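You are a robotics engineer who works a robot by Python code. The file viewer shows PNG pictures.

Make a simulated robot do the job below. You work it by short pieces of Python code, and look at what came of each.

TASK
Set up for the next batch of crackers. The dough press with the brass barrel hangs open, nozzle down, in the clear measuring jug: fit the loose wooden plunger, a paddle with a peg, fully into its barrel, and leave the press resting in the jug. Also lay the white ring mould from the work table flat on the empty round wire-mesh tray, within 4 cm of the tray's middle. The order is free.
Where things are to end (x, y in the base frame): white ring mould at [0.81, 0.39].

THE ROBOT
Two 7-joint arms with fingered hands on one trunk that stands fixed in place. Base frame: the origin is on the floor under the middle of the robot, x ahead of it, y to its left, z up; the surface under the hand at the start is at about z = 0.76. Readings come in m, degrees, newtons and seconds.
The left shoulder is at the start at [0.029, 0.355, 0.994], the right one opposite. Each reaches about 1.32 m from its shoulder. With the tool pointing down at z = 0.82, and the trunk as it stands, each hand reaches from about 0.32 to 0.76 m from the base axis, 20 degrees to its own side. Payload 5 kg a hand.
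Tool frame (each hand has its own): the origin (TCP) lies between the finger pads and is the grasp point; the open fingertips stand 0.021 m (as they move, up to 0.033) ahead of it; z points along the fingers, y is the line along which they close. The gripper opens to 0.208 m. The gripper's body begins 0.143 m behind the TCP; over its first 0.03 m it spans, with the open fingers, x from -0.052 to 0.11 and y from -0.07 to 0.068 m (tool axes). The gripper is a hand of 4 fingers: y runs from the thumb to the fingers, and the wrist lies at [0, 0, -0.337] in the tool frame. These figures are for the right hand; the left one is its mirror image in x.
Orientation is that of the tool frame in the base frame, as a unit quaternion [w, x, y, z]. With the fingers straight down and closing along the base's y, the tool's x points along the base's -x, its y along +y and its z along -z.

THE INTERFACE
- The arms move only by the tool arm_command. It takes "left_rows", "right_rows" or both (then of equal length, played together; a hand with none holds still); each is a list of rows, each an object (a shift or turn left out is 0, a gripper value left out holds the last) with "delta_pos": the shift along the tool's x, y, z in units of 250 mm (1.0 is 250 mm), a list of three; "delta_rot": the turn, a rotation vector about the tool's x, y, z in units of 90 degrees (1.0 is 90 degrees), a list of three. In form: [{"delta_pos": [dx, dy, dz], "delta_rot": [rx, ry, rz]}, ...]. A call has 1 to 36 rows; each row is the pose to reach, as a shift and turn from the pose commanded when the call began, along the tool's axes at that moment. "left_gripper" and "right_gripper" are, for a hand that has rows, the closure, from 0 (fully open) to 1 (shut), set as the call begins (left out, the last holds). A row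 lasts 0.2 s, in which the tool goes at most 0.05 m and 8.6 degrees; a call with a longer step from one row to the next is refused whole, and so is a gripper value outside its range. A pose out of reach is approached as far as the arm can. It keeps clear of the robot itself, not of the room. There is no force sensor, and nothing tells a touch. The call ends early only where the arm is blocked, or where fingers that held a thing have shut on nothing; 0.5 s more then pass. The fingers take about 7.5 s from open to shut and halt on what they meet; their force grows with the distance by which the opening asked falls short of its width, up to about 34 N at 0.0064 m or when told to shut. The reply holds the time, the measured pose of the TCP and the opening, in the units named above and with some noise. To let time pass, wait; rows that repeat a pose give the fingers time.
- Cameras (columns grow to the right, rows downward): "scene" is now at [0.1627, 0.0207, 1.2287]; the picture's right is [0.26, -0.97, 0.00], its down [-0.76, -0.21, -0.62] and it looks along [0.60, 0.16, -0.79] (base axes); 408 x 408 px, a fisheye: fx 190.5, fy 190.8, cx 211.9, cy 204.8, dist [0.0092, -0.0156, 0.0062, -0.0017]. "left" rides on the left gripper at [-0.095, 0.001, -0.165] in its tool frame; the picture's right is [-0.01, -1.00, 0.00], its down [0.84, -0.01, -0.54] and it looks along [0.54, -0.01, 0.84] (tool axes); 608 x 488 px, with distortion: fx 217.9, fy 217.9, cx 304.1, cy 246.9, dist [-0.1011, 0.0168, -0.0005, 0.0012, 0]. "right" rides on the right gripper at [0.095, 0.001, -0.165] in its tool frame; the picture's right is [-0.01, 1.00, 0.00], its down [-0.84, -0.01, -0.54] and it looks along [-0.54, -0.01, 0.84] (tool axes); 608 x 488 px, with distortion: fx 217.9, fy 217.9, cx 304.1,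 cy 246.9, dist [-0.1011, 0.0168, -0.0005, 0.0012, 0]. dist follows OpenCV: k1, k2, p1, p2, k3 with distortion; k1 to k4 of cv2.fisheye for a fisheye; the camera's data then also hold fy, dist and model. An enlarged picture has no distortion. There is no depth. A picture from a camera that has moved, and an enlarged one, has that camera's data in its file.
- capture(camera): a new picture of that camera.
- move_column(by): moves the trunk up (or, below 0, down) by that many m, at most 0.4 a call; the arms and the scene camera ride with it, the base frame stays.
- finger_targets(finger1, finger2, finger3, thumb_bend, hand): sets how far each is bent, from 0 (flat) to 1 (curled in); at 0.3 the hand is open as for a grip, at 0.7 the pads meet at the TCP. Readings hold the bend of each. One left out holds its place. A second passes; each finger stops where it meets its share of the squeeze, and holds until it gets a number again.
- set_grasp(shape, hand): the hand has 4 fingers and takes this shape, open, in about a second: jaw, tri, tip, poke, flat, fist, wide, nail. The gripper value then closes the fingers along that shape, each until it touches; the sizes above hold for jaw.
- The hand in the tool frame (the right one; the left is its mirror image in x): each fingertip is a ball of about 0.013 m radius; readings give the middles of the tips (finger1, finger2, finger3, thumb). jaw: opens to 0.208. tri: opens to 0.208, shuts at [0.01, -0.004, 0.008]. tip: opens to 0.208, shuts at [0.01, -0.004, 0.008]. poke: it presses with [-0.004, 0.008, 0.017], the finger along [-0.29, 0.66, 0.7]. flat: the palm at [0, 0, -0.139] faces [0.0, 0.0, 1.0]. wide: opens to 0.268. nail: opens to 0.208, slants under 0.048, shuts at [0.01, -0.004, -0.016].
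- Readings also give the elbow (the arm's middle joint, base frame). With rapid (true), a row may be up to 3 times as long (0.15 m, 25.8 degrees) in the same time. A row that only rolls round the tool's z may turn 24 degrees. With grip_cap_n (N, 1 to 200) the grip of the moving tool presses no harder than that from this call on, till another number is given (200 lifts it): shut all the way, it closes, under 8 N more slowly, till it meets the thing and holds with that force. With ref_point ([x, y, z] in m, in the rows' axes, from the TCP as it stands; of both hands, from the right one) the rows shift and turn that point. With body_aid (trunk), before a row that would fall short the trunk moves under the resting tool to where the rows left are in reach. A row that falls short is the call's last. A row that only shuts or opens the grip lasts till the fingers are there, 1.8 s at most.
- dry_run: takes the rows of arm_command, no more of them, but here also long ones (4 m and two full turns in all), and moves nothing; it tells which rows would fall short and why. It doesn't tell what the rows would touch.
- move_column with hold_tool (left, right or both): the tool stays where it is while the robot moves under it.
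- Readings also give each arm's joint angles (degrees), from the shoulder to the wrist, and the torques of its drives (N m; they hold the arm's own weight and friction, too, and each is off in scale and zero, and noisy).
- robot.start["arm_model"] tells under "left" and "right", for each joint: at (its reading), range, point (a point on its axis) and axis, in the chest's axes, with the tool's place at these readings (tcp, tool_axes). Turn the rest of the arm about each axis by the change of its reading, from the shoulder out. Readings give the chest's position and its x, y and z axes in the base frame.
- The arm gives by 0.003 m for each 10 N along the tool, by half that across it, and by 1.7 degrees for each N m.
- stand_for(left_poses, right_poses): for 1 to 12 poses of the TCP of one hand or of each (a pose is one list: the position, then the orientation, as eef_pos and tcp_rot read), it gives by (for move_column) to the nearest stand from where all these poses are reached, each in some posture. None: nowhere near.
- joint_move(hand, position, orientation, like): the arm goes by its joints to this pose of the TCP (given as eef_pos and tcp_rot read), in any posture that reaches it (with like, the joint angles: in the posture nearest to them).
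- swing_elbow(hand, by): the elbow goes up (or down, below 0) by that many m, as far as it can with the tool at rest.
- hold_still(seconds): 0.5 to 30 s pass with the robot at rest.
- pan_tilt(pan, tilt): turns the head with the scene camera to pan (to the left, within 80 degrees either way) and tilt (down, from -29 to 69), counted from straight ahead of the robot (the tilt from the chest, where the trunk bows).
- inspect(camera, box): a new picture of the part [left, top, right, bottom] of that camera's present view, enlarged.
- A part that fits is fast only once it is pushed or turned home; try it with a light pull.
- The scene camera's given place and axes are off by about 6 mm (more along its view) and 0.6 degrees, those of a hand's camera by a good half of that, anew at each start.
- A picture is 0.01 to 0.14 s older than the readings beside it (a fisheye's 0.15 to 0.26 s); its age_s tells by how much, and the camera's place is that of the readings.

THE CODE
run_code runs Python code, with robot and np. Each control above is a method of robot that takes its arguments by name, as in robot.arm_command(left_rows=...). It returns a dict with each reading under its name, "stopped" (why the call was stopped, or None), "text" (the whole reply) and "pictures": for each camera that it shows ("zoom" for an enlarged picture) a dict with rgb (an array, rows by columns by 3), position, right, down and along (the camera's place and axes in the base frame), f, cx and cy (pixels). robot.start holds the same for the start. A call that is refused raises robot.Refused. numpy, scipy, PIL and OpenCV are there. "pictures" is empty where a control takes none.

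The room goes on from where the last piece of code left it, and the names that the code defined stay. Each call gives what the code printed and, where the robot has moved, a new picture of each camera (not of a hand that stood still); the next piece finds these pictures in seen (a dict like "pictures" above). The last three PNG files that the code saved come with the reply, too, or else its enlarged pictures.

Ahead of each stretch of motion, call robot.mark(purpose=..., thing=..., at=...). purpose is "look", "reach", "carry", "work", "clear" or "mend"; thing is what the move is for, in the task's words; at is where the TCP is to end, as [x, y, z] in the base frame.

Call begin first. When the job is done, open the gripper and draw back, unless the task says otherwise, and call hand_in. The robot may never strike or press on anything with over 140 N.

Request:
begin()

```text
The code runs in /workdir/runs/start0.
clock: 0.0
left_eef_pos: [0.7421, 0.4731, 1.1408]
left_tcp_rot: [0.001, -0.075, 0.997, 0.0]
left_width: 0.2076
left_shape: jaw
left_bend: [0.3, 0.3, 0.3, 0.3]
left_fingertips: [[-0.0281, 0.117, 0.0078], [0.0289, 0.1171, 0.0076], [0.029, -0.117, 0.0083], [-0.0284, -0.1171, 0.0084]]
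left_joint angles: [132.7, 38.1, -102.5, 64.6, -66.3, 115.2, -53.2]
left_joint torques: [54.59, -15.3, 23.2, -4.74, -0.2, -0.21, 0.05]
left_elbow: [0.3578, 0.6422, 1.2632]
right_eef_pos: [0.6914, -0.1977, 1.1148]
right_tcp_rot: [0.0, -0.074, 0.997, -0.001]
right_width: 0.208
right_shape: jaw
right_bend: [0.3, 0.3, 0.3, 0.3]
right_fingertips: [[0.0297, 0.1152, 0.0095], [-0.0286, 0.1164, 0.009], [-0.0296, -0.1162, 0.0094], [0.0286, -0.1172, 0.0083]]
right_joint angles: [123.3, 25.0, -84.2, 75.7, -65.4, 114.2, 139.0]
right_joint torques: [39.56, 0.1, 12.6, -10.16, -0.54, 0.43, -0.07]
right_elbow: [0.4342, -0.538, 1.2415]
trunk travel left (down, up): [-0.373, 0.248]
chest position: [0.0097, -0.0, 0.9948]
chest axes: [[0.9993, 0.0, -0.037], [0.0, 1.0, 0.0], [0.037, 0.0, 0.9993]]
head pan, tilt: [15.2, 51.8]
at 0 s; pictures: scene, right, left
```

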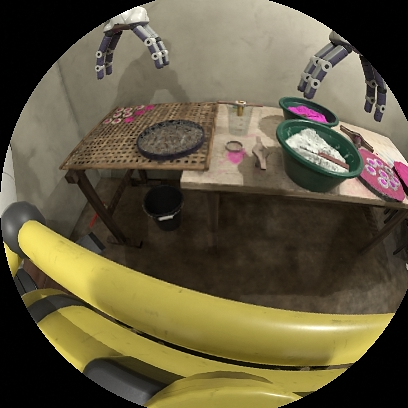

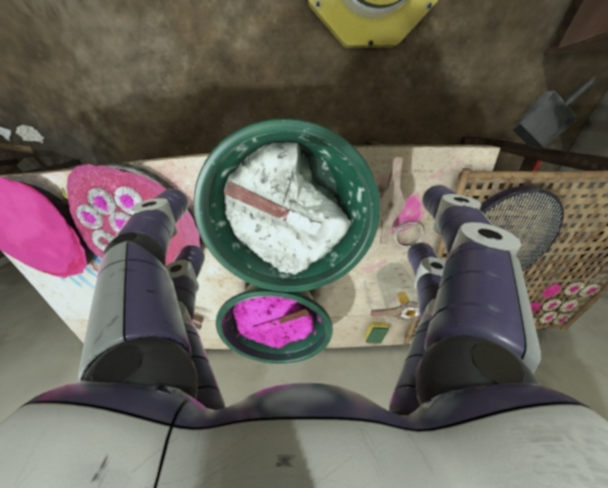

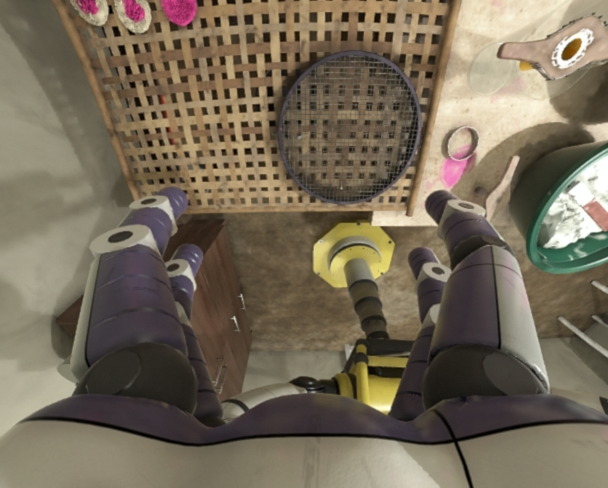

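```python
import json
from PIL import Image
s=robot.start
print(s.keys())
for c,p in s['pictures'].items():
    print(c,{k:v for k,v in p.items() if k!='rgb'})
print(json.dumps(s['arm_model'],default=lambda o:np.array(o).tolist()))
r1=robot.inspect(camera='scene',box=[205,85,295,175])
r2=robot.inspect(camera='left',box=[440,0,608,135])
r3=robot.inspect(camera='right',box=[340,140,480,260])
print(r1['text'])
```

```text
dict_keys(['stopped', 'text', 'clock', 'left_eef_pos', 'left_tcp_rot', 'left_width', 'left_shape', 'left_bend', 'left_fingertips', 'left_joint angles', 'left_joint torques', 'left_elbow', 'right_eef_pos', 'right_tcp_rot', 'right_width', 'right_shape', 'right_bend', 'right_fingertips', 'right_joint angles', 'right_joint torques', 'right_elbow', 'trunk travel left (down, up)', 'chest position', 'chest axes', 'head pan, tilt', 'pictures', 'arm_model'])
scene {'position': array([0.1627, 0.0207, 1.2287]), 'right': array([ 0.2613, -0.9652,  0.    ]), 'down': array([-0.7585, -0.2054, -0.6185]), 'along': array([ 0.597 ,  0.1616, -0.7858]), 'f': 190.5, 'cx': 211.9, 'cy': 204.8, 'fy': 190.8, 'dist': array([ 0.0092, -0.0156,  0.0062, -0.0017]), 'model': 'fisheye', 'age_s': 0.231}
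right {'position': array([ 0.5986, -0.2092,  1.2811]), 'right': array([-1.356e-01,  9.908e-01, -5.000e-04]), 'down': array([0.8354, 0.1146, 0.5376]), 'along': array([ 0.5327,  0.0725, -0.8432]), 'f': 217.9, 'cx': 304.1, 'cy': 246.9, 'fy': 217.9, 'dist': array([-0.1011,  0.0168, -0.0005,  0.0012,  0.    ]), 'model': 'radial', 'age_s': 0.039}
left {'position': array([0.8354, 0.4895, 1.305 ]), 'right': array([ 1.631e-01, -9.866e-01, -1.000e-04]), 'down': array([-0.831 , -0.1375,  0.539 ]), 'along': array([-0.5318, -0.0878, -0.8423]), 'f': 217.9, 'cx': 304.1, 'cy': 246.9, 'fy': 217.9, 'dist': array([-0.1011,  0.0168, -0.0005,  0.0012,  0.    ]), 'model': 'radial', 'age_s': 0.05}
{"left": {"at": [132.67, 38.13, -102.48, 64.55, -66.28, 115.16, -53.18], "range": [[-66.0, 170.0], [-23.0, 147.0], [-147.0, 147.0], [2.0, 144.0], [-164.0, 164.0], [-115.0, 115.0], [-172.0, 172.0]], "point": [[0.02, 0.2686, 0.0], [0.02, 0.3553, 0.0], [0.1085, 0.4497, 0.0815], [0.3367, 0.6414, 0.281], [0.4642, 0.61, 0.3633], [0.7141, 0.473, 0.5087], [0.7161, 0.473, 0.4537]], "axis": [[0.0, -1.0, 0.0], [-0.6778, 0.0, 0.7353], [-0.5783, -0.6175, -0.5331], [0.5636, 0.17, -0.8083], [-0.7811, 0.4281, -0.4546], [0.4728, 0.881, 0.0173], [-0.0371, 0.0003, 0.9993]], "slides": [false, false, false, false, false, false, false], "tcp": [0.7266, 0.473, 0.1718], "tool_axes": [[-0.9881, -0.1492, -0.0367], [-0.1491, 0.9888, -0.0058], [0.0371, -0.0003, -0.9993]]}, "right": {"at": [123.28, 25.01, -84.19, 75.69, -65.4, 114.25, 139.02], "range": [[-66.0, 170.0], [-23.0, 147.0], [-147.0, 147.0], [2.0, 144.0], [-164.0, 164.0], [-115.0, 115.0], [-172.0, 172.0]], "point": [[0.02, -0.2686, 0.0], [0.02, -0.3553, 0.0], [0.1359, -0.42, 0.076], [0.4171, -0.5373, 0.2651], [0.5131, -0.445, 0.3446], [0.6648, -0.199, 0.4817], [0.6668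, -0.199, 0.4267]], "axis": [[0.0, -1.0, 0.0], [0.5487, 0.0, -0.836], [0.7577, -0.4228, 0.4972], [-0.5816, -0.0918, 0.8083], [0.4742, 0.7691, 0.4286], [-0.8431, 0.5369, -0.0308], [0.0366, 0.0003, -0.9993]], "slides": [false, false, false, false, false, false, false], "tcp": [0.6771, -0.1989, 0.1448], "tool_axes": [[-0.9883, -0.1478, -0.0363], [-0.1478, 0.989, -0.0051], [0.0366, 0.0003, -0.9993]]}}
3.41 times; it has an f, cx and cy of its own
at 0 s; pictures: 002_zoom.png, 003_zoom.png, 004_zoom.png
```

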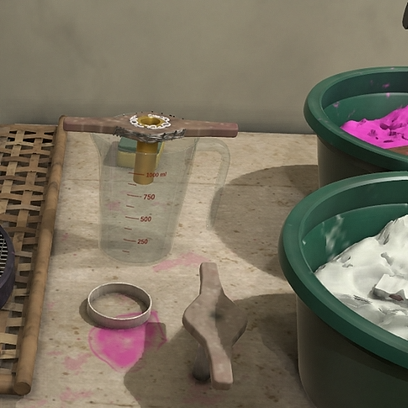

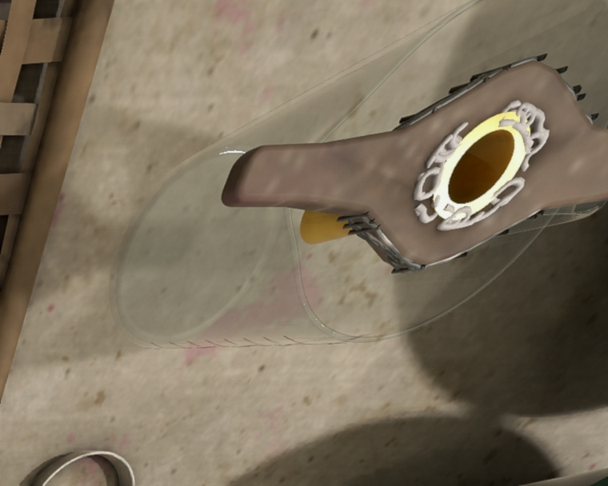

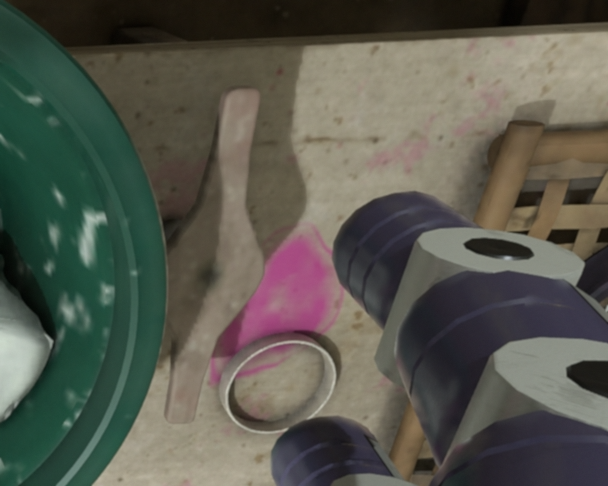

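```python
Z={}
def zoom(name,cam,box):
    r=robot.inspect(camera=cam,box=box)
    Z[name]=r['pictures']['zoom']
    print(name,{k:v for k,v in Z[name].items() if k!='rgb'},Z[name]['rgb'].shape)
    return Z[name]
Z['s0']=r1['pictures']['zoom'];Z['l0']=r2['pictures']['zoom'];Z['r0']=r3['pictures']['zoom']
zoom('s_pad','scene',[240,133,284,177])
zoom('l_pad','left',[440,135,550,225])
zoom('r_pad','right',[350,150,450,250])
```

```text
s_pad {'position': array([0.1627, 0.0207, 1.2287]), 'right': array([ 0.2613, -0.9652,  0.    ]), 'down': array([-0.7585, -0.2054, -0.6185]), 'along': array([ 0.597 ,  0.1616, -0.7858]), 'f': 1518.2, 'cx': -227.1, 'cy': 631.6, 'age_s': 0.231} (408, 408, 3)
l_pad {'position': array([0.8354, 0.4895, 1.305 ]), 'right': array([ 1.631e-01, -9.866e-01, -1.000e-04]), 'down': array([-0.831 , -0.1375,  0.539 ]), 'along': array([-0.5318, -0.0878, -0.8423]), 'f': 936.2, 'cx': -606.9, 'cy': 568.3, 'age_s': 0.05} (486, 608, 3)
r_pad {'position': array([ 0.5986, -0.2092,  1.2811]), 'right': array([-1.356e-01,  9.908e-01, -5.000e-04]), 'down': array([0.8354, 0.1146, 0.5376]), 'along': array([ 0.5327,  0.0725, -0.8432]), 'f': 994.8, 'cx': -156.3, 'cy': 471.4, 'age_s': 0.039} (486, 608, 3)
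at 0 s; pictures: 005_zoom.png, 006_zoom.png, 007_zoom.png
```

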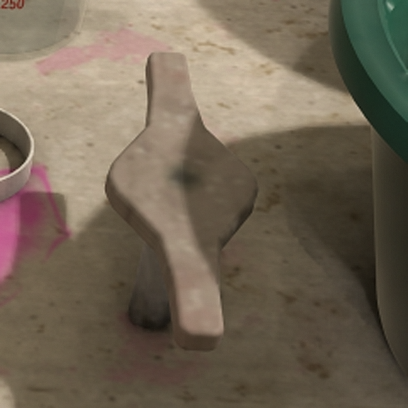

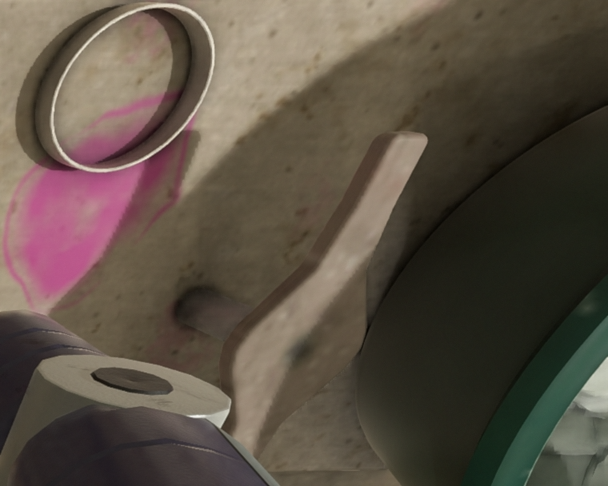

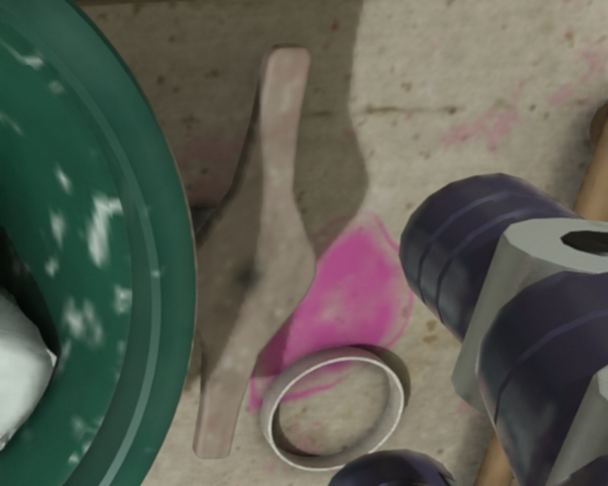

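```python
import cv2
from scipy.spatial.transform import Rotation as Rot
def camR(p): 
    R=np.array([p['right'],p['down'],p['along']]).T
    u,_,vt=np.linalg.svd(R); return u@vt
def ray(p,uv):
    uv=np.array(uv,float)
    if 'dist' in p:
        K=np.array([[p['f'],0,p['cx']],[0,p['fy'],p['cy']],[0,0,1]])
        if p['model']=='fisheye':
            n=cv2.fisheye.undistortPoints(uv.reshape(1,1,2),K,np.array(p['dist']))[0,0]
        else:
            n=cv2.undistortPointsIter(uv.reshape(1,1,2),K,np.array(p['dist']),None,None,(3,100,1e-8))[0,0]
    else:
        n=np.array([(uv[0]-p['cx'])/p['f'],(uv[1]-p['cy'])/p['f']])
    d=camR(p)@np.array([n[0],n[1],1]); return np.array(p['position']),d/np.linalg.norm(d)
def proj(p,X):
    X=np.atleast_2d(np.array(X,float)); c=(X-p['position'])@camR(p)
    if 'dist' in p:
        K=np.array([[p['f'],0,p['cx']],[0,p['fy'],p['cy']],[0,0,1]])
        if p['model']=='fisheye':
            return cv2.fisheye.projectPoints(c.reshape(-1,1,3),np.zeros(3),np.zeros(3),K,np.array(p['dist']))[0].reshape(-1,2)
        return cv2.projectPoints(c,np.zeros(3),np.zeros(3),K,np.array(p['dist']))[0].reshape(-1,2)
    return np.c_[p['cx']+p['f']*c[:,0]/c[:,2],p['cy']+p['f']*c[:,1]/c[:,2]]
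def tri(obs):
    A=np.zeros((3,3));b=np.zeros(3);rs=[]
    for p,uv in obs:
        o,d=ray(p,uv);M=np.eye(3)-np.outer(d,d);A+=M;b+=M@o;rs.append((o,M))
    X=np.linalg.solve(A,b)
    return X.round(4),[round(float(np.linalg.norm(M@(X-o))),4) for o,M in rs]
def onz(p,uv,z):
    o,d=ray(p,uv);return (o+d*(z-o[2])/d[2]).round(4)
print('pad centre',tri([(Z['s_pad'],(184,177)),(Z['l_pad'],(300,351)),(Z['r_pad'],(246,274))]))
print('far end',tri([(Z['s_pad'],(168,54)),(Z['l_pad'],(410,134)),(Z['r_pad'],(213,457))]))
print('near end',tri([(Z['s_pad'],(201,336)),(Z['r_pad'],(290,48))]))
print('peg foot',tri([(Z['s_pad'],(149,315)),(Z['l_pad'],(195,305))]))
print('ring top',tri([(Z['s0'],(119,300)),(Z['l_pad'],(133,87)),(Z['r_pad'],(333,413))]))
print('barrel top',tri([(Z['s0'],(149,120)),(Z['l0'],(483,166))]))
zoom('s_pr','scene',[218,90,262,134])
zoom('l_pr','left',[520,0,608,90])
zoom('r_pr','right',[362,280,442,345])
```

```text
pad centre (array([ 0.746 , -0.0013,  0.8369]), [0.0029, 0.0019, 0.003])
far end (array([0.8466, 0.0167, 0.8346]), [0.0043, 0.0022, 0.0042])
near end (array([ 0.6454, -0.0186,  0.8382]), [0.0028, 0.0028])
peg foot (array([ 0.7486, -0.0034,  0.7584]), [0.001, 0.001])
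ring top (array([0.8442, 0.1098, 0.772 ]), [0.0029, 0.0028, 0.0041])
barrel top (array([0.9969, 0.1141, 0.9138]), [0.0002, 0.0002])
s_pr {'position': array([0.1627, 0.0207, 1.2287]), 'right': array([ 0.2613, -0.9652,  0.    ]), 'down': array([-0.7585, -0.2054, -0.6185]), 'along': array([ 0.597 ,  0.1616, -0.7858]), 'f': 1289.9, 'cx': -16.6, 'cy': 909.1, 'age_s': 0.231} (408, 408, 3)
l_pr {'position': array([0.8354, 0.4895, 1.305 ]), 'right': array([ 1.631e-01, -9.866e-01, -1.000e-04]), 'down': array([-0.831 , -0.1375,  0.539 ]), 'along': array([-0.5318, -0.0878, -0.8423]), 'f': 971.2, 'cx': -1014.8, 'cy': 1289.6, 'age_s': 0.05} (486, 608, 3)
r_pr {'position': array([ 0.5986, -0.2092,  1.2811]), 'right': array([-1.356e-01,  9.908e-01, -5.000e-04]), 'down': array([0.8354, 0.1146, 0.5376]), 'along': array([ 0.5327,  0.0725, -0.8432]), 'f': 1492.9, 'cx': -397.8, 'cy': -229.2, 'age_s': 0.039} (486, 608, 3)
at 0 s; pictures: 008_zoom.png, 009_zoom.png, 010_zoom.png
```

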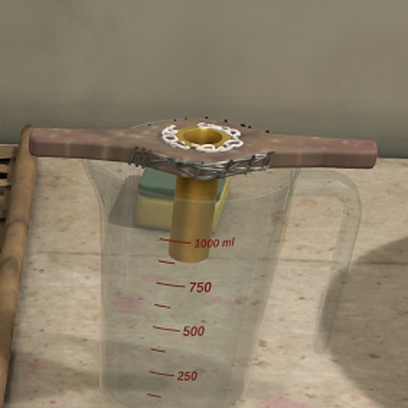

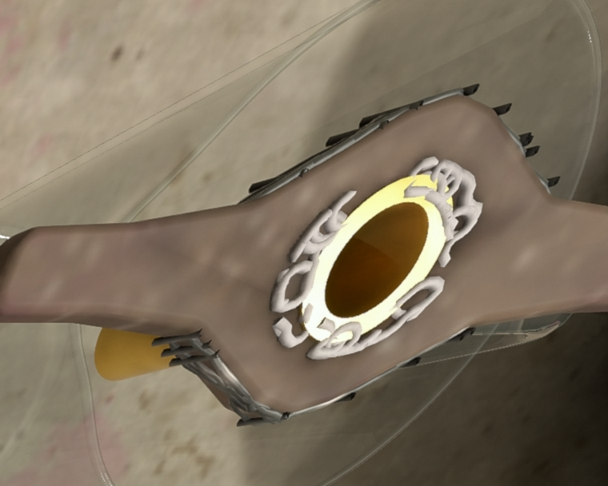

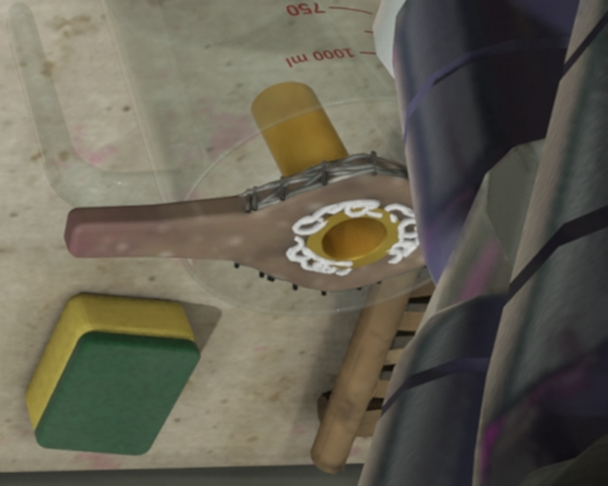

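```python
B,_=tri([(Z['s_pr'],(200,135)),(Z['l_pr'],(377,260)),(Z['r_pr'],(354,239))]);print(B,_)
print(tri([(Z['l_pr'],(377,260)),(Z['r_pr'],(354,239))]))
print(tri([(Z['s_pr'],(200,135)),(Z['r_pr'],(354,239))]))
print(tri([(Z['s_pr'],(200,135)),(Z['l_pr'],(377,260))]))
z=B[2]
for n,pts in [('l_pr',[(413,202),(337,317),(350,250),(405,272)]),('r_pr',[(322,243),(387,234),(355,218),(353,261)]),('s_pr',[(181,135),(220,135)])]:
    print(n,[onz(Z[n],q,z) for q in pts])
print('press ends',onz(Z['s_pr'],(31,134),z),onz(Z['s_pr'],(377,146),z),onz(Z['r_pr'],(72,241),z),onz(Z['l0'],(248,177),z))
z=0.837
print('paddle s',[onz(Z['s_pad'],q,z) for q in [(106,184),(258,186),(148,55),(185,55),(148,125),(203,125),(165,245),(222,245),(181,335),(222,335)]])
print('paddle r',[onz(Z['r_pad'],q,z) for q in [(314,268),(272,48),(309,48),(196,457),(230,457),(294,190),(255,365)]])
print('paddle l',[onz(Z['l_pad'],q,z) for q in [(392,133),(427,135),(320,265),(368,265),(233,365),(366,335)]])
print('peg', [onz(Z['s_pad'],q,0.76) for q in [(128,315),(170,315)]],[onz(Z['l_pad'],q,0.76) for q in [(208,285),(183,325)]])
S=s['pictures']
zoom('s_ring','scene',[215,130,255,170])
zoom('l_tray','left',[260,35,440,215])
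zoom('s_tray','scene',[125,95,215,185])
```

```text
[0.9936 0.1166 0.9156] [0.0031, 0.0022, 0.0034]
(array([0.9934, 0.119 , 0.917 ]), [0.002, 0.002])
(array([0.9862, 0.1141, 0.9189]), [0.0021, 0.0021])
(array([0.9968, 0.114 , 0.9133]), [0.0001, 0.0001])
l_pr [array([1.0074, 0.1167, 0.9156]), array([0.984 , 0.1167, 0.9156]), array([0.9964, 0.1254, 0.9156]), array([0.9952, 0.106 , 0.9156])]
r_pr [array([0.9957, 0.1091, 0.9156]), array([0.9878, 0.1305, 0.9156]), array([0.9813, 0.1156, 0.9156]), array([1.0035, 0.1242, 0.9156])]
s_pr [array([0.9875, 0.1241, 0.9156]), array([0.9934, 0.1021, 0.9156])]
press ends [0.9659 0.2092 0.9156] [1.0019 0.0122 0.9156] [1.007  0.0187 0.9156] [0.9762 0.2153 0.9156]
paddle s [array([0.7326, 0.0274, 0.837 ]), array([ 0.7481, -0.0354,  0.837 ]), array([0.8379, 0.0215, 0.837 ]), array([0.8424, 0.0048, 0.837 ]), array([0.781 , 0.0151, 0.837 ]), array([ 0.7874, -0.0086,  0.837 ]), array([ 0.6974, -0.0014,  0.837 ]), array([ 0.7035, -0.024 ,  0.837 ]), array([ 0.643 , -0.0133,  0.837 ]), array([ 0.6472, -0.0287,  0.837 ])]
paddle r [array([0.7373, 0.0318, 0.837 ]), array([ 0.6478, -0.0227,  0.837 ]), array([ 0.6457, -0.0074,  0.837 ]), array([0.8452, 0.0108, 0.837 ]), array([0.8427, 0.0285, 0.837 ]), array([0.7034, 0.0087, 0.837 ]), array([0.7895, 0.0224, 0.837 ])]
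paddle l [array([0.8477, 0.0286, 0.837 ]), array([0.8495, 0.0121, 0.837 ]), array([0.7889, 0.0201, 0.837 ]), array([ 0.7927, -0.0032,  0.837 ]), array([0.7354, 0.0295, 0.837 ]), array([ 0.761 , -0.0274,  0.837 ])]
peg [array([0.7452, 0.0055, 0.76  ]), array([ 0.7504, -0.0136,  0.76  ])] [array([ 0.7604, -0.001 ,  0.76  ]), array([ 0.7365, -0.0012,  0.76  ])]
s_ring {'position': array([0.1627, 0.0207, 1.2287]), 'right': array([ 0.2613, -0.9652,  0.    ]), 'down': array([-0.7585, -0.2054, -0.6185]), 'along': array([ 0.597 ,  0.1616, -0.7858]), 'f': 1522.0, 'cx': 6.4, 'cy': 664.3, 'age_s': 0.231} (408, 408, 3)
l_tray {'position': array([0.8354, 0.4895, 1.305 ]), 'right': array([ 1.631e-01, -9.866e-01, -1.000e-04]), 'down': array([-0.831 , -0.1375,  0.539 ]), 'along': array([-0.5318, -0.0878, -0.8423]), 'f': 507.4, 'cx': 181.7, 'cy': 561.0, 'age_s': 0.05} (486, 608, 3)
s_tray {'position': array([0.1627, 0.0207, 1.2287]), 'right': array([ 0.2613, -0.9652,  0.    ]), 'down': array([-0.7585, -0.2054, -0.6185]), 'along': array([ 0.597 ,  0.1616, -0.7858]), 'f': 677.2, 'cx': 387.2, 'cy': 478.1, 'age_s': 0.231} (408, 408, 3)
at 0 s; pictures: 011_zoom.png, 012_zoom.png, 013_zoom.png
```

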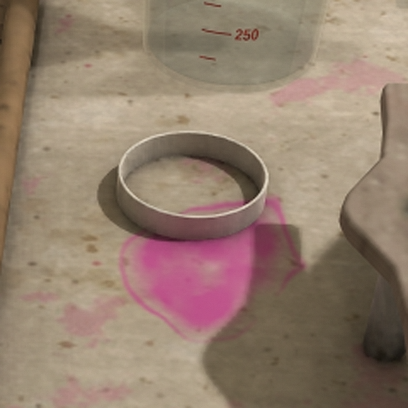

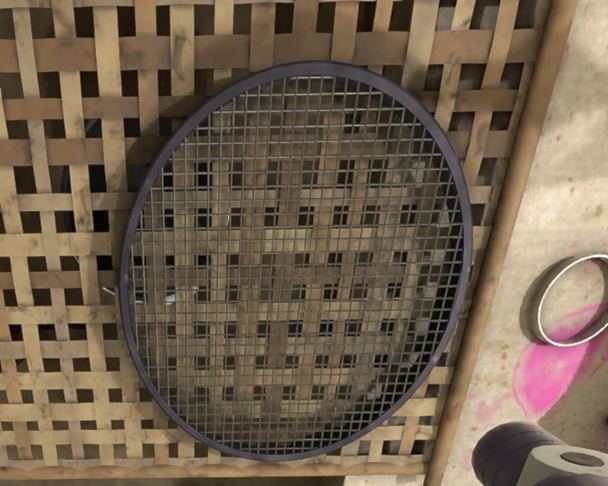

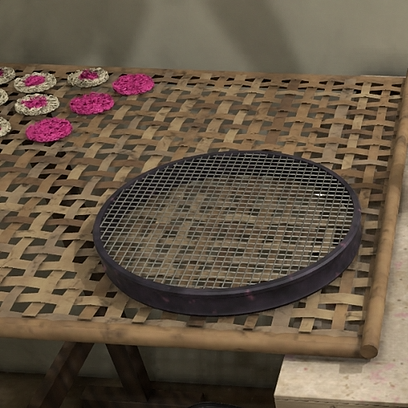

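```python
from scipy.optimize import least_squares
def fitcircle(obs,x0):
    def f(x):
        r=[]
        for p,pts in obs:
            for q in pts:
                o,d=ray(p,q);X=o+d*(x[2]-o[2])/d[2]
                r.append(np.hypot(X[0]-x[0],X[1]-x[1])-x[3])
        return r
    res=least_squares(f,x0);return res.x.round(4),np.abs(res.fun).max().round(4)
print('tray',fitcircle([(Z['l_tray'],[(315,61),(473,230),(120,285),(270,460),(180,122),(420,100),(420,388),(160,400)]),(Z['s_tray'],[(240,150),(360,210),(94,230),(215,296),(140,175),(320,165),(320,272),(125,274)])],[.81,.39,.8,.14]))
print('ring',fitcircle([(Z['s_ring'],[(190,130),(118,172),(269,180),(195,217)]),(Z['l_pad'],[(160,2),(215,50),(50,125),(97,173),(85,45),(180,130)]),(Z['r_pad'],[(345,356),(261,420),(404,408),(325,471)])],[.84,.11,.77,.035]))
print('bowl',fitcircle([(S['right'],[(285,119),(194,205),(381,205),(290,292),(220,147),(350,143),(355,265),(222,263)]),(S['scene'],[(300,119),(276,133),(363,165),(340,178),(300,161),(340,133)])],[.75,-.25,.9,.17]))
print('bowl2',fitcircle([(S['right'],[(216,322),(333,325),(275,362),(275,291)]),(S['scene'],[(279,102),(296,97),(340,120),(325,126)])],[1,-.2,.87,.13]))
zoom('s_bowl','scene',[265,90,375,200])
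zoom('r_bowl','right',[180,105,430,305])
zoom('l_bowl','left',[470,130,608,280])
```

```text
tray (array([0.8088, 0.384 , 0.8047, 0.1512]), np.float64(0.0054))
ring (array([0.8441, 0.1097, 0.7721, 0.0389]), np.float64(0.0052))
bowl (array([ 0.7844, -0.2182,  0.9088,  0.1779]), np.float64(0.0098))
bowl2 (array([ 1.1223, -0.226 ,  0.9069,  0.1648]), np.float64(0.0095))
s_bowl {'position': array([0.1627, 0.0207, 1.2287]), 'right': array([ 0.2613, -0.9652,  0.    ]), 'down': array([-0.7585, -0.2054, -0.6185]), 'along': array([ 0.597 ,  0.1616, -0.7858]), 'f': 358.3, 'cx': -102.7, 'cy': 387.9, 'age_s': 0.231} (408, 408, 3)
r_bowl {'position': array([ 0.5986, -0.2092,  1.2811]), 'right': array([-1.356e-01,  9.908e-01, -5.000e-04]), 'down': array([0.8354, 0.1146, 0.5376]), 'along': array([ 0.5327,  0.0725, -0.8432]), 'f': 490.2, 'cx': 302.7, 'cy': 347.5, 'age_s': 0.039} (486, 608, 3)
l_bowl {'position': array([0.8354, 0.4895, 1.305 ]), 'right': array([ 1.631e-01, -9.866e-01, -1.000e-04]), 'down': array([-0.831 , -0.1375,  0.539 ]), 'along': array([-0.5318, -0.0878, -0.8423]), 'f': 602.9, 'cx': -399.4, 'cy': 378.1, 'age_s': 0.05} (486, 608, 3)
at 0 s; pictures: 014_zoom.png, 015_zoom.png, 016_zoom.png
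```

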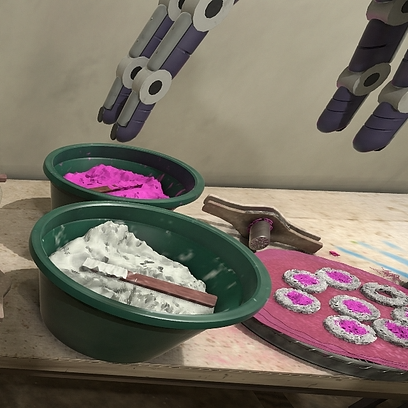

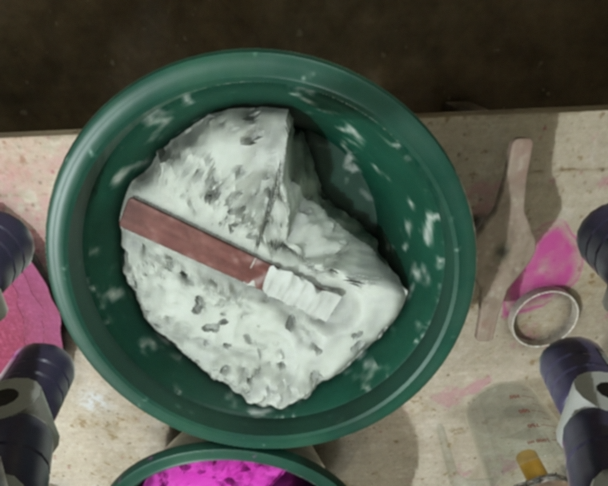

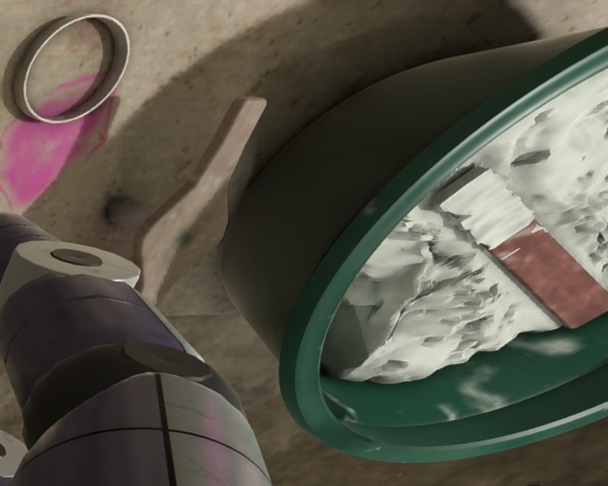

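```python
def q2R(q): return Rot.from_quat([q[1],q[2],q[3],q[0]]).as_matrix()
def R2q(R):
    q=Rot.from_matrix(R).as_quat(); return [float(q[3]),float(q[0]),float(q[1]),float(q[2])]
def Rz(a): return Rot.from_euler('z',a,degrees=True).as_matrix()
def Rx(a): return Rot.from_euler('x',a,degrees=True).as_matrix()
def Ry(a): return Rot.from_euler('y',a,degrees=True).as_matrix()
D=np.diag([-1.,1,-1])
def pose(p,R): return [float(v) for v in p]+R2q(R)
tests={'ring':pose([.844,.11,.785],Rz(10)@D),'tray':pose([.81,.39,.83],Rz(10)@D),
'pl':pose([.74,.04,.83],Rz(10)@Rx(-20)@D),'press':pose([.95,.11,.93],Rz(100)@Rx(-20)@D),'presshi':pose([.95,.11,1.02],Rz(100)@Rx(-20)@D),'pressv':pose([.994,.117,1.02],Rz(100)@D)}
for k,v in tests.items():
    print(k,robot.stand_for(left_poses=[v])['text'])
print(robot.stand_for(left_poses=list(tests.values())[:5])['text'])
zoom('s_lh','scene',[90,0,180,90])
zoom('s_rh','scene',[292,25,395,128])
zoom('l_f','left',[380,170,608,420])
```

```text
ring by: 0.0
tray by: 0.1
pl by: 0.0
press by: 0.2
presshi by: 0.2
pressv by: None
by: 0.2
s_lh {'position': array([0.1627, 0.0207, 1.2287]), 'right': array([ 0.2613, -0.9652,  0.    ]), 'down': array([-0.7585, -0.2054, -0.6185]), 'along': array([ 0.597 ,  0.1616, -0.7858]), 'f': 209.1, 'cx': 448.2, 'cy': 448.2, 'age_s': 0.231} (408, 408, 3)
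s_rh {'position': array([0.1627, 0.0207, 1.2287]), 'right': array([ 0.2613, -0.9652,  0.    ]), 'down': array([-0.7585, -0.2054, -0.6185]), 'along': array([ 0.597 ,  0.1616, -0.7858]), 'f': 241.4, 'cx': -109.9, 'cy': 517.5, 'age_s': 0.231} (408, 408, 3)
l_f {'position': array([0.8354, 0.4895, 1.305 ]), 'right': array([ 1.631e-01, -9.866e-01, -1.000e-04]), 'down': array([-0.831 , -0.1375,  0.539 ]), 'along': array([-0.5318, -0.0878, -0.8423]), 'f': 362.2, 'cx': 2.7, 'cy': 149.1, 'age_s': 0.05} (486, 608, 3)
at 0 s; pictures: scene, 024_zoom.png, 025_zoom.png, 026_zoom.png
```

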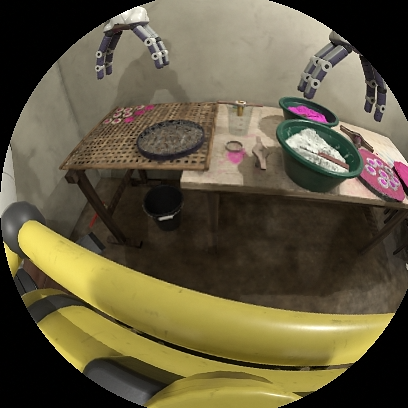

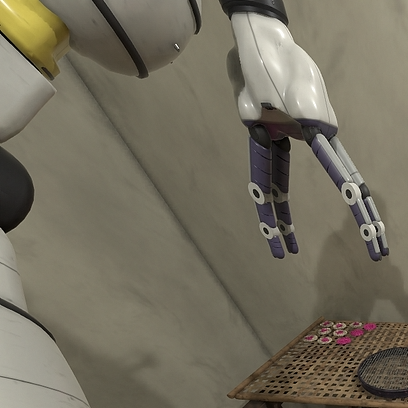

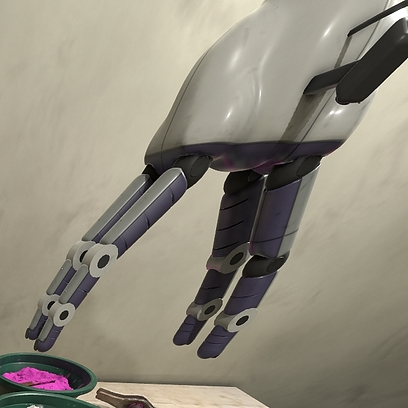

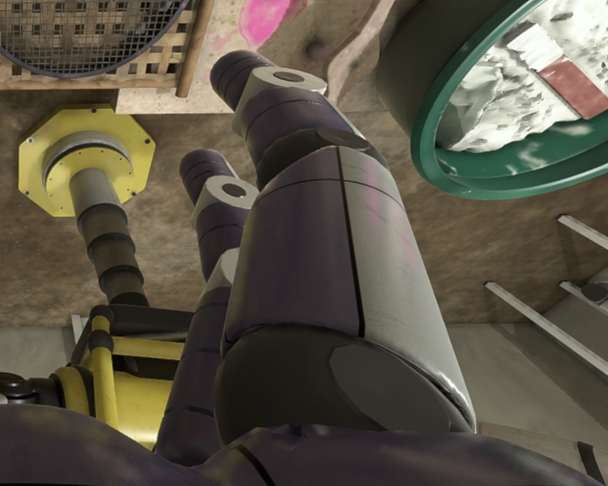

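```python
def toolplane(p,uv,hand,st,x):
    R=q2R(st[hand+'_tcp_rot']);t=np.array(st[hand+'_eef_pos'])
    o,d=ray(p,uv);o=R.T@(o-t);d=R.T@d
    return (o+d*(x-o[0])/d[0]).round(4)
for uv in [(256,193),(266,231),(350,193),(367,233)]: print('L',toolplane(Z['s_lh'],uv,'left',s,0.045))
for uv in [(278,253),(376,256),(257,130),(310,130)]: print('L tip/base',toolplane(Z['s_lh'],uv,'left',s,0.029))
for uv in [(104,261),(64,315),(243,321)]: print('R',toolplane(Z['s_rh'],uv,'right',s,0.045))
print('cam',toolplane(Z['l_f'],(290,76),'left',s,-0.044),toolplane(Z['l_f'],(342,136),'left',s,-0.046),toolplane(Z['l_f'],(390,392),'left',s,-0.047),toolplane(Z['l_f'],(233,191),'left',s,0.014))
# ring height, table height
c=np.array([.8441,.1097])
top=onz(Z['s_ring'],(193,217),0.772);print(top)
for z in [.750,.753,.756,.759]: print(z,proj(Z['s_ring'],[top[0],top[1],z]))
AM=s['arm_model']['left']
def fk(q,chest=None,axes=None):
    chest=np.array(s['chest position'] if chest is None else chest);A=np.array(s['chest axes'] if axes is None else axes).T
    R=np.eye(3);t=np.zeros(3);pts=[]
    for i in range(7):
        p=np.array(AM['point'][i]);a=np.array(AM['axis'][i]);a=a/np.linalg.norm(a)
        pts.append(chest+A@(R@p+t))
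        Ri=Rot.from_rotvec(a*np.radians(q[i]-AM['at'][i])).as_matrix()
        t=R@(p-Ri@p)+t;R=R@Ri
    return chest+A@(R@np.array(AM['tcp'])+t),A@R@np.array(AM['tool_axes']).T,np.array(pts)
print(fk(s['left_joint angles']))
zoom('s_lh2','scene',[92,12,176,96])
zoom('s_rf','scene',[294,38,358,102])
zoom('s_rf2','scene',[335,50,408,123])
```

```text
L [ 0.045   0.0843 -0.0754]
L [ 0.045   0.1016 -0.0236]
L [ 0.045  -0.1064 -0.0758]
L [ 0.045  -0.1229 -0.0233]
L tip/base [0.029  0.1103 0.014 ]
L tip/base [ 0.029  -0.126   0.0149]
L tip/base [ 0.029   0.0408 -0.1439]
L tip/base [ 0.029  -0.0551 -0.1429]
R [ 0.045   0.0888 -0.077 ]
R [ 0.045   0.1071 -0.0261]
R [ 0.045  -0.1162 -0.025 ]
cam [-0.044  -0.1109 -0.0293] [-0.046  -0.0908 -0.0791] [-0.047  -0.0455 -0.1429] [ 0.014  -0.1094 -0.0291]
[0.8068 0.099  0.772 ]
0.75 [[188.90353301 253.84839699]]
0.753 [[189.46171291 248.93053198]]
0.756 [[190.02331672 243.98250055]]
0.759 [[190.58837602 239.00402428]]
(array([0.7418319 , 0.472748  , 1.13974411]), array([[-9.88936072e-01, -1.48080257e-01, -2.05333846e-04],
       [-1.48070061e-01,  9.88968947e-01,  1.32347823e-03],
       [-5.34591075e-05,  1.37159178e-03, -9.99972343e-01]]), array([[0.029686  , 0.2686    , 0.99406   ],
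       [0.029686  , 0.3553    , 0.99406   ],
       [0.12113614, 0.44963699, 1.07230847],
       [0.35654104, 0.64118051, 1.26340317],
       [0.48695484, 0.60957896, 1.34091692],
       [0.74190876, 0.47220068, 1.47687033],
       [0.74185557, 0.47229006, 1.42183492]]))
s_lh2 {'position': array([0.1627, 0.0207, 1.2287]), 'right': array([ 0.2613, -0.9652,  0.    ]), 'down': array([-0.7585, -0.2054, -0.6185]), 'along': array([ 0.597 ,  0.1616, -0.7858]), 'f': 211.4, 'cx': 453.1, 'cy': 453.1, 'age_s': 0.231} (408, 408, 3)
s_rf {'position': array([0.1627, 0.0207, 1.2287]), 'right': array([ 0.2613, -0.9652,  0.    ]), 'down': array([-0.7585, -0.2054, -0.6185]), 'along': array([ 0.597 ,  0.1616, -0.7858]), 'f': 250.3, 'cx': -129.0, 'cy': 536.7, 'age_s': 0.231} (408, 408, 3)
s_rf2 {'position': array([0.1627, 0.0207, 1.2287]), 'right': array([ 0.2613, -0.9652,  0.    ]), 'down': array([-0.7585, -0.2054, -0.6185]), 'along': array([ 0.597 ,  0.1616, -0.7858]), 'f': 254.4, 'cx': -137.8, 'cy': 545.4, 'age_s': 0.231} (408, 408, 3)
at 0 s; pictures: 028_zoom.png, 029_zoom.png, 030_zoom.png
```

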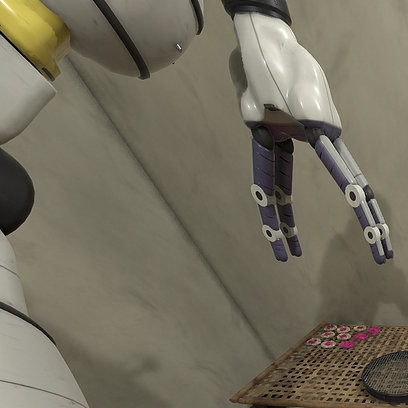

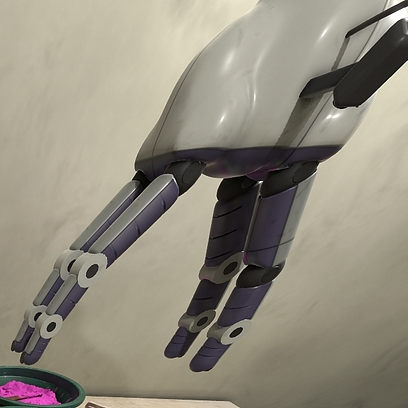

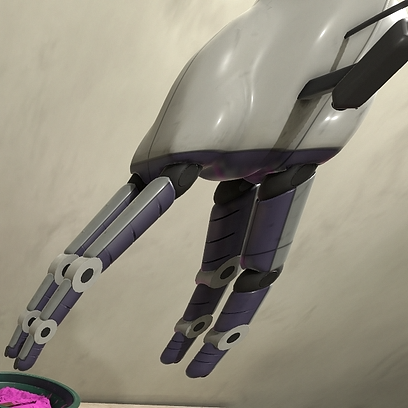

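```python
from scipy.optimize import minimize
lo,hi=np.array(AM['range']).T
def ik_margin(p,R,dz,q0):
    ch=np.array(s['chest position'])+[0,0,dz]
    def con(x):
        P,Q,_=fk(x[:7]*57.3,ch)
        return np.r_[(P-p)*3,Rot.from_matrix(Q@R.T).as_rotvec()]
    r=minimize(lambda x:-x[7],np.r_[np.array(q0)/57.3,0],constraints=[{'type':'eq','fun':con},{'type':'ineq','fun':lambda x:np.r_[x[:7]-lo/57.3-x[7],hi/57.3-x[:7]-x[7]]}],method='SLSQP',options={'maxiter':60})
    return (r.x*57.3).round(0),np.abs(con(r.x)).max().round(4)
T={'pl':([.742,.04,.85],Rz(10)@Rx(-20)@D),'press':([.95,.11,.94],Rz(100)@Rx(-20)@D),'presshi':([.95,.11,1.03],Rz(100)@Rx(-20)@D),'presshi15':([.95,.11,1.03],Rz(100)@Rx(-15)@D),'ringhi':([.844,.11,.9],Rz(180)@D),'ring':([.844,.11,.78],Rz(180)@D),'trayhi':([.81,.39,.88],Rz(180)@D)}
for dz in [.15,.2,.24]:
    for k,(p,R) in T.items():
        q0=list(s['left_joint angles']);q0[6]={'pl':-50,'pr':30,'ri':120,'tr':120}[k[:2]]
        print(dz,k,ik_margin(np.array(p),R,dz,q0))
print(robot.stand_for(left_poses=[pose(*v) for v in T.values()])['text'])
```

```text
0.15 pl (array([100.,  28., -98.,  94., -78.,  66., -16.,  49.]), np.float64(0.0))
0.15 press (array([ 107.,   13., -102.,   67.,  -91.,   79.,   64.,   36.]), np.float64(0.0))
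0.15 presshi (array([ 114.,   12., -105.,   63.,  -83.,   80.,   60.,   35.]), np.float64(0.0))
0.15 presshi15 (array([ 114.,    9., -107.,   56.,  -77.,   83.,   55.,   32.]), np.float64(0.0))
0.15 ringhi (array([ 112.,   13., -114.,   68.,  -65.,   81.,  139.,   33.]), np.float64(0.0))
0.15 ring (array([ 104.,   13., -115.,   69.,  -70.,   74.,  140.,   32.]), np.float64(0.0))
0.15 trayhi (array([ 112.,   40., -114.,   83.,  -73.,   82.,  129.,   33.]), np.float64(0.0))
0.2 pl (array([ 95.,  28., -97.,  94., -82.,  65., -16.,  50.]), np.float64(0.0))
0.2 press (array([ 102.,   14., -100.,   69.,  -96.,   78.,   66.,   37.]), np.float64(0.0))
0.2 presshi (array([ 110.,   13., -104.,   66.,  -88.,   79.,   63.,   36.]), np.float64(0.0))
0.2 presshi15 (array([ 110.,   10., -105.,   59.,  -82.,   82.,   57.,   33.]), np.float64(0.0))
0.2 ringhi (array([ 109.,   13., -114.,   69.,  -67.,   78.,  139.,   33.]), np.float64(0.0))
0.2 ring (array([ 101.,   13., -116.,   68.,  -73.,   72.,  141.,   31.]), np.float64(0.0))
0.2 trayhi (array([ 108.,   40., -112.,   83.,  -77.,   80.,  130.,   35.]), np.float64(0.0))
0.24 pl (array([ 92.,  28., -97.,  94., -86.,  64., -16.,  50.]), np.float64(0.0))
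0.24 press (array([  99.,   15.,  -98.,   69., -100.,   77.,   67.,   38.]), np.float64(0.0))
0.24 presshi (array([ 107.,   13., -102.,   67.,  -91.,   79.,   64.,   36.]), np.float64(0.0))
0.24 presshi15 (array([ 107.,   11., -103.,   61.,  -85.,   81.,   59.,   34.]), np.float64(0.0))
0.24 ringhi (array([ 106.,   13., -115.,   69.,  -69.,   76.,  140.,   32.]), np.float64(0.0))
0.24 ring (array([  98.,   12., -116.,   67.,  -75.,   70.,  141.,   31.]), np.float64(0.0))
0.24 trayhi (array([ 104.,   41., -110.,   83.,  -80.,   78.,  130.,   37.]), np.float64(0.0))
by: 0.2
at 0 s; pictures: scene
```

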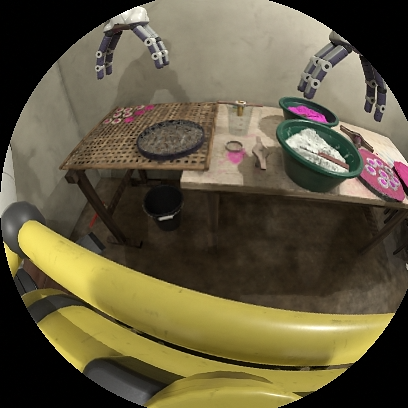

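```python
robot.mark(purpose='reach',thing='wooden plunger',at=[0.74,0.04,0.83])
st=robot.move_column(by=0.2,hold_tool='both')
print(st['text'])
```

```text
clock: 3.6
left_eef_pos: [0.7422, 0.474, 1.1398]
left_tcp_rot: [0.001, -0.075, 0.997, 0.0]
left_width: 0.2076
left_shape: jaw
left_bend: [0.3, 0.3, 0.3, 0.3]
left_fingertips: [[-0.0281, 0.117, 0.0078], [0.0289, 0.1171, 0.0076], [0.029, -0.117, 0.0083], [-0.0284, -0.1171, 0.0084]]
left_joint angles: [121.7, 47.3, -106.2, 83.1, -69.9, 100.1, -46.9]
left_joint torques: [56.37, -13.51, 27.48, -5.11, -0.27, -0.28, 0.04]
left_elbow: [0.3415, 0.7077, 1.3807]
right_eef_pos: [0.6917, -0.1978, 1.1143]
right_tcp_rot: [0.0, -0.074, 0.997, -0.001]
right_width: 0.208
right_shape: jaw
right_bend: [0.3, 0.3, 0.3, 0.3]
right_fingertips: [[0.0297, 0.1152, 0.0095], [-0.0286, 0.1164, 0.009], [-0.0296, -0.1162, 0.0094], [0.0286, -0.1172, 0.0083]]
right_joint angles: [110.5, 31.5, -89.4, 91.8, -72.0, 100.6, 143.7]
right_joint torques: [41.6, -0.13, 16.14, -9.03, -0.47, 0.25, 0.01]
right_elbow: [0.4446, -0.5891, 1.3556]
trunk travel left (down, up): [-0.573, 0.048]
chest position: [0.0006, -0.0016, 1.1949]
chest axes: [[1.0, 0.0, -0.0008], [0.0, 1.0, 0.0001], [0.0008, -0.0001, 1.0]]
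head pan, tilt: [15.2, 51.8]
at 4 s; pictures: scene
```

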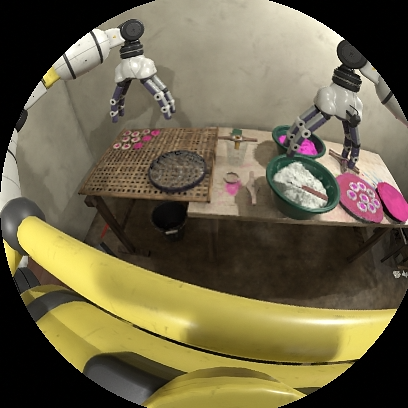

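```python
zoom('s2_pad','scene',[230,163,280,213])
zoom('s2_pr','scene',[214,118,260,164])
zoom('s2_lh','scene',[100,45,185,130])
```

```text
s2_pad {'position': array([0.1464, 0.0206, 1.4313]), 'right': array([ 0.2614, -0.9652,  0.    ]), 'down': array([-0.7584, -0.2053, -0.6186]), 'along': array([ 0.5971,  0.1617, -0.7857]), 'f': 1435.9, 'cx': -136.8, 'cy': 338.5, 'age_s': 0.233} (408, 408, 3)
s2_pr {'position': array([0.1464, 0.0206, 1.4313]), 'right': array([ 0.2614, -0.9652,  0.    ]), 'down': array([-0.7584, -0.2053, -0.6186]), 'along': array([ 0.5971,  0.1617, -0.7857]), 'f': 1442.7, 'cx': -4.5, 'cy': 721.1, 'age_s': 0.233} (408, 408, 3)
s2_lh {'position': array([0.1464, 0.0206, 1.4313]), 'right': array([ 0.2614, -0.9652,  0.    ]), 'down': array([-0.7584, -0.2053, -0.6186]), 'along': array([ 0.5971,  0.1617, -0.7857]), 'f': 437.1, 'cx': 443.3, 'cy': 589.4, 'age_s': 0.233} (408, 408, 3)
at 4 s; pictures: 035_zoom.png, 036_zoom.png, 037_zoom.png
```

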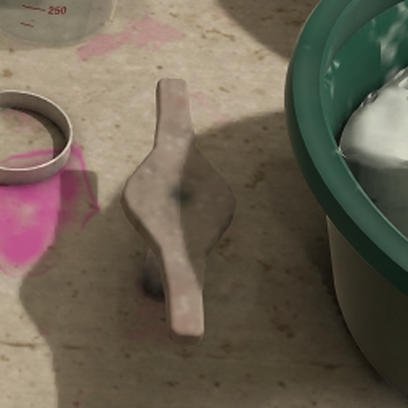

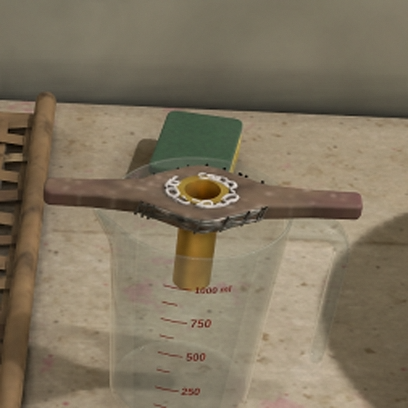

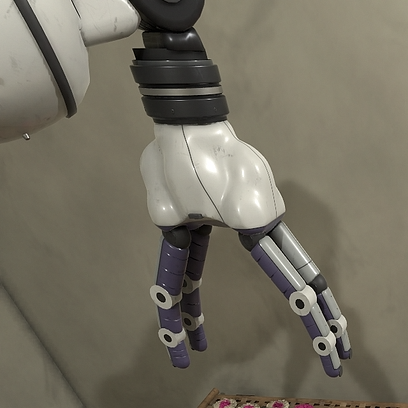

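```python
print(tri([(Z['s_pad'],(184,177)),(Z['s2_pad'],(181,195))]),tri([(Z['s_pr'],(200,135)),(Z['s2_pr'],(202,190))]))
print(tri([(Z['l_pad'],(300,351)),(Z['r_pad'],(246,274))]))
zc=0.837
c=onz(Z['s2_pad'],(180,195),zc);a=onz(Z['s2_pad'],(171,79),zc);b=onz(Z['s2_pad'],(188,335),zc)
print(c,a,b,(a+b)/2,np.degrees(np.arctan2(*(a-b)[[1,0]])))
PF=Rz(10)
for uv in [(158,80),(155,147),(140,168),(127,186),(123,200),(129,217),(148,238),(162,256),(173,332),(203,332),(204,255),(220,235),(235,200),(220,176),(194,147),(184,80)]:
    print(uv,((onz(Z['s2_pad'],uv,zc)-c)@PF).round(4))
rim=[(Z['s2_pad'],[(318,2),(295,45),(285,100),(295,165),(326,215),(370,268)]),(Z['s_pad'],[(331,5),(329,35),(340,90),(372,130)])]
rr=[(Z['r_bowl'],[(476,240),(460,165),(420,115),(465,310),(425,375),(250,47),(47,240),(260,447)])]
ll=[(Z['l_bowl'],[(280,370),(290,305),(350,205),(440,120),(540,55),(310,438),(400,462)])]
print(fitcircle(rim+rr+ll,[.78,-.22,.9,.18]),fitcircle(rim+rr,[.78,-.22,.9,.18]),fitcircle(ll+rr,[.78,-.22,.9,.18]))
for z in [.895,.905]:
  print([((onz(Z['s2_pad'],uv,z)-c)@PF).round(3) for uv in rim[0][1]])
```

```text
(array([ 0.7464, -0.0047,  0.8369]), [0.0005, 0.0005]) (array([0.9913, 0.1129, 0.9153]), [0.0006, 0.0006])
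(array([0.7463, 0.0009, 0.8369]), [0.0018, 0.0018])
[ 0.7462 -0.0046  0.837 ] [0.8432 0.0135 0.837 ] [ 0.6451 -0.0219  0.837 ] [ 0.74415 -0.0042   0.837  ] 10.131678721587974
(158, 80) [0.097  0.0089 0.    ]
(155, 147) [0.038  0.0128 0.    ]
(140, 168) [0.0197 0.0221 0.    ]
(127, 186) [0.0045 0.03   0.    ]
(123, 200) [-0.007   0.0325  0.    ]
(129, 217) [-0.0199  0.0294  0.    ]
(148, 238) [-0.035   0.0193  0.    ]
(162, 256) [-0.0478  0.012   0.    ]
(173, 332) [-0.1012  0.0083  0.    ]
(203, 332) [-0.0998 -0.0075  0.    ]
(204, 255) [-0.045  -0.0112  0.    ]
(220, 235) [-0.0292 -0.0209  0.    ]
(235, 200) [-0.0012 -0.0311  0.    ]
(220, 176) [ 0.0173 -0.0238  0.    ]
(194, 147) [ 0.0401 -0.01    0.    ]
(184, 80) [ 0.0985 -0.007   0.    ]
(array([ 0.7896, -0.2229,  0.8963,  0.1817]), np.float64(0.0086)) (array([ 0.7829, -0.2196,  0.9043,  0.1771]), np.float64(0.0058)) (array([ 0.7893, -0.2191,  0.8964,  0.1825]), np.float64(0.0063))
[array([ 0.107, -0.075,  0.058]), array([ 0.067, -0.058,  0.058]), array([ 0.02 , -0.048,  0.058]), array([-0.03 , -0.049,  0.058]), array([-0.065, -0.061,  0.058]), array([-0.099, -0.079,  0.058])]
[array([ 0.094, -0.071,  0.068]), array([ 0.055, -0.054,  0.068]), array([ 0.009, -0.045,  0.068]), array([-0.04 , -0.045,  0.068]), array([-0.075, -0.057,  0.068]), array([-0.108, -0.075,  0.068])]
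at 4 s; pictures: none, as the robot has not moved
```

```python
from scipy.spatial.transform import Slerp
from scipy.interpolate import PchipInterpolator
cmd={'p':np.array(st['left_eef_pos']),'R':q2R(st['left_tcp_rot'])}
def mkrows(poses):
    return [{'delta_pos':(cmd['R'].T@(np.array(p)-cmd['p'])/0.25).tolist(),'delta_rot':(Rot.from_matrix(cmd['R'].T@R).as_rotvec()/(np.pi/2)).tolist()} for p,R in poses]
def path(wps,step=0.035,ang=6.5,ease=True):
    W=[(cmd['p'],cmd['R'])]+[(np.array(p,float),R) for p,R in wps]
    t=[0]
    for (p0,R0),(p1,R1) in zip(W,W[1:]):
        t.append(t[-1]+max(np.linalg.norm(p1-p0)/step,np.degrees(Rot.from_matrix(R0.T@R1).magnitude())/ang,1e-3))
    P=PchipInterpolator(t,np.array([w[0] for w in W]));Sl=Slerp(t,Rot.from_matrix([w[1] for w in W]))
    n=max(1,int(np.ceil(t[-1]*(1.25 if ease else 1))))
    u=np.arange(1,n+1)/n
    if ease: u=0.5*u+0.5*(3*u**2-2*u**3)
    u=np.clip(u*t[-1],0,t[-1])
    return [(P(x),Sl(x).as_matrix()) for x in u]
def show(r):
    for k in ['stopped','clock','left_eef_pos','left_tcp_rot','left_width','left_bend','left_fingertips','left_joint angles','left_joint torques']: print(k,np.array(r[k]).tolist())
def run(poses,**kw):
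    global st
    st=robot.arm_command(left_rows=mkrows(poses),**kw)
    cmd['p'],cmd['R']=np.array(poses[-1][0]),poses[-1][1]
    e=np.array(st['left_eef_pos'])-cmd['p'];er=np.degrees(Rot.from_matrix(q2R(st['left_tcp_rot'])@cmd['R'].T).as_rotvec())
    show(st);print('err',e.round(4),er.round(2))
    if st['stopped'] or np.linalg.norm(e)>0.006: print(st['text'])
    return st
Pc=np.array([0.745,-0.002,0.831])
Rg=Rz(10)@Rx(-20)@D; g=np.array([0,-0.047,0.005])
stage=Pc-Rg@g+PF@np.array([0,0.055,0.085])
ps=path([((cmd['p']+stage)/2+[0,0,0.03],Rz(9.3)@Rx(-12)@D),(stage,Rg)])
print(len(ps),stage)
d=robot.dry_run(left_rows=mkrows(ps));print(d['text'])
```

```text
16 [0.72748313 0.09734313 0.90462352]
every row is in reach
left fingertips at the last pose, as now bent (base frame): [[0.736, 0.207, 0.857], [0.679, 0.197, 0.857], [0.717, -0.02, 0.937], [0.775, -0.01, 0.937]]
at 4 s; pictures: scene
```

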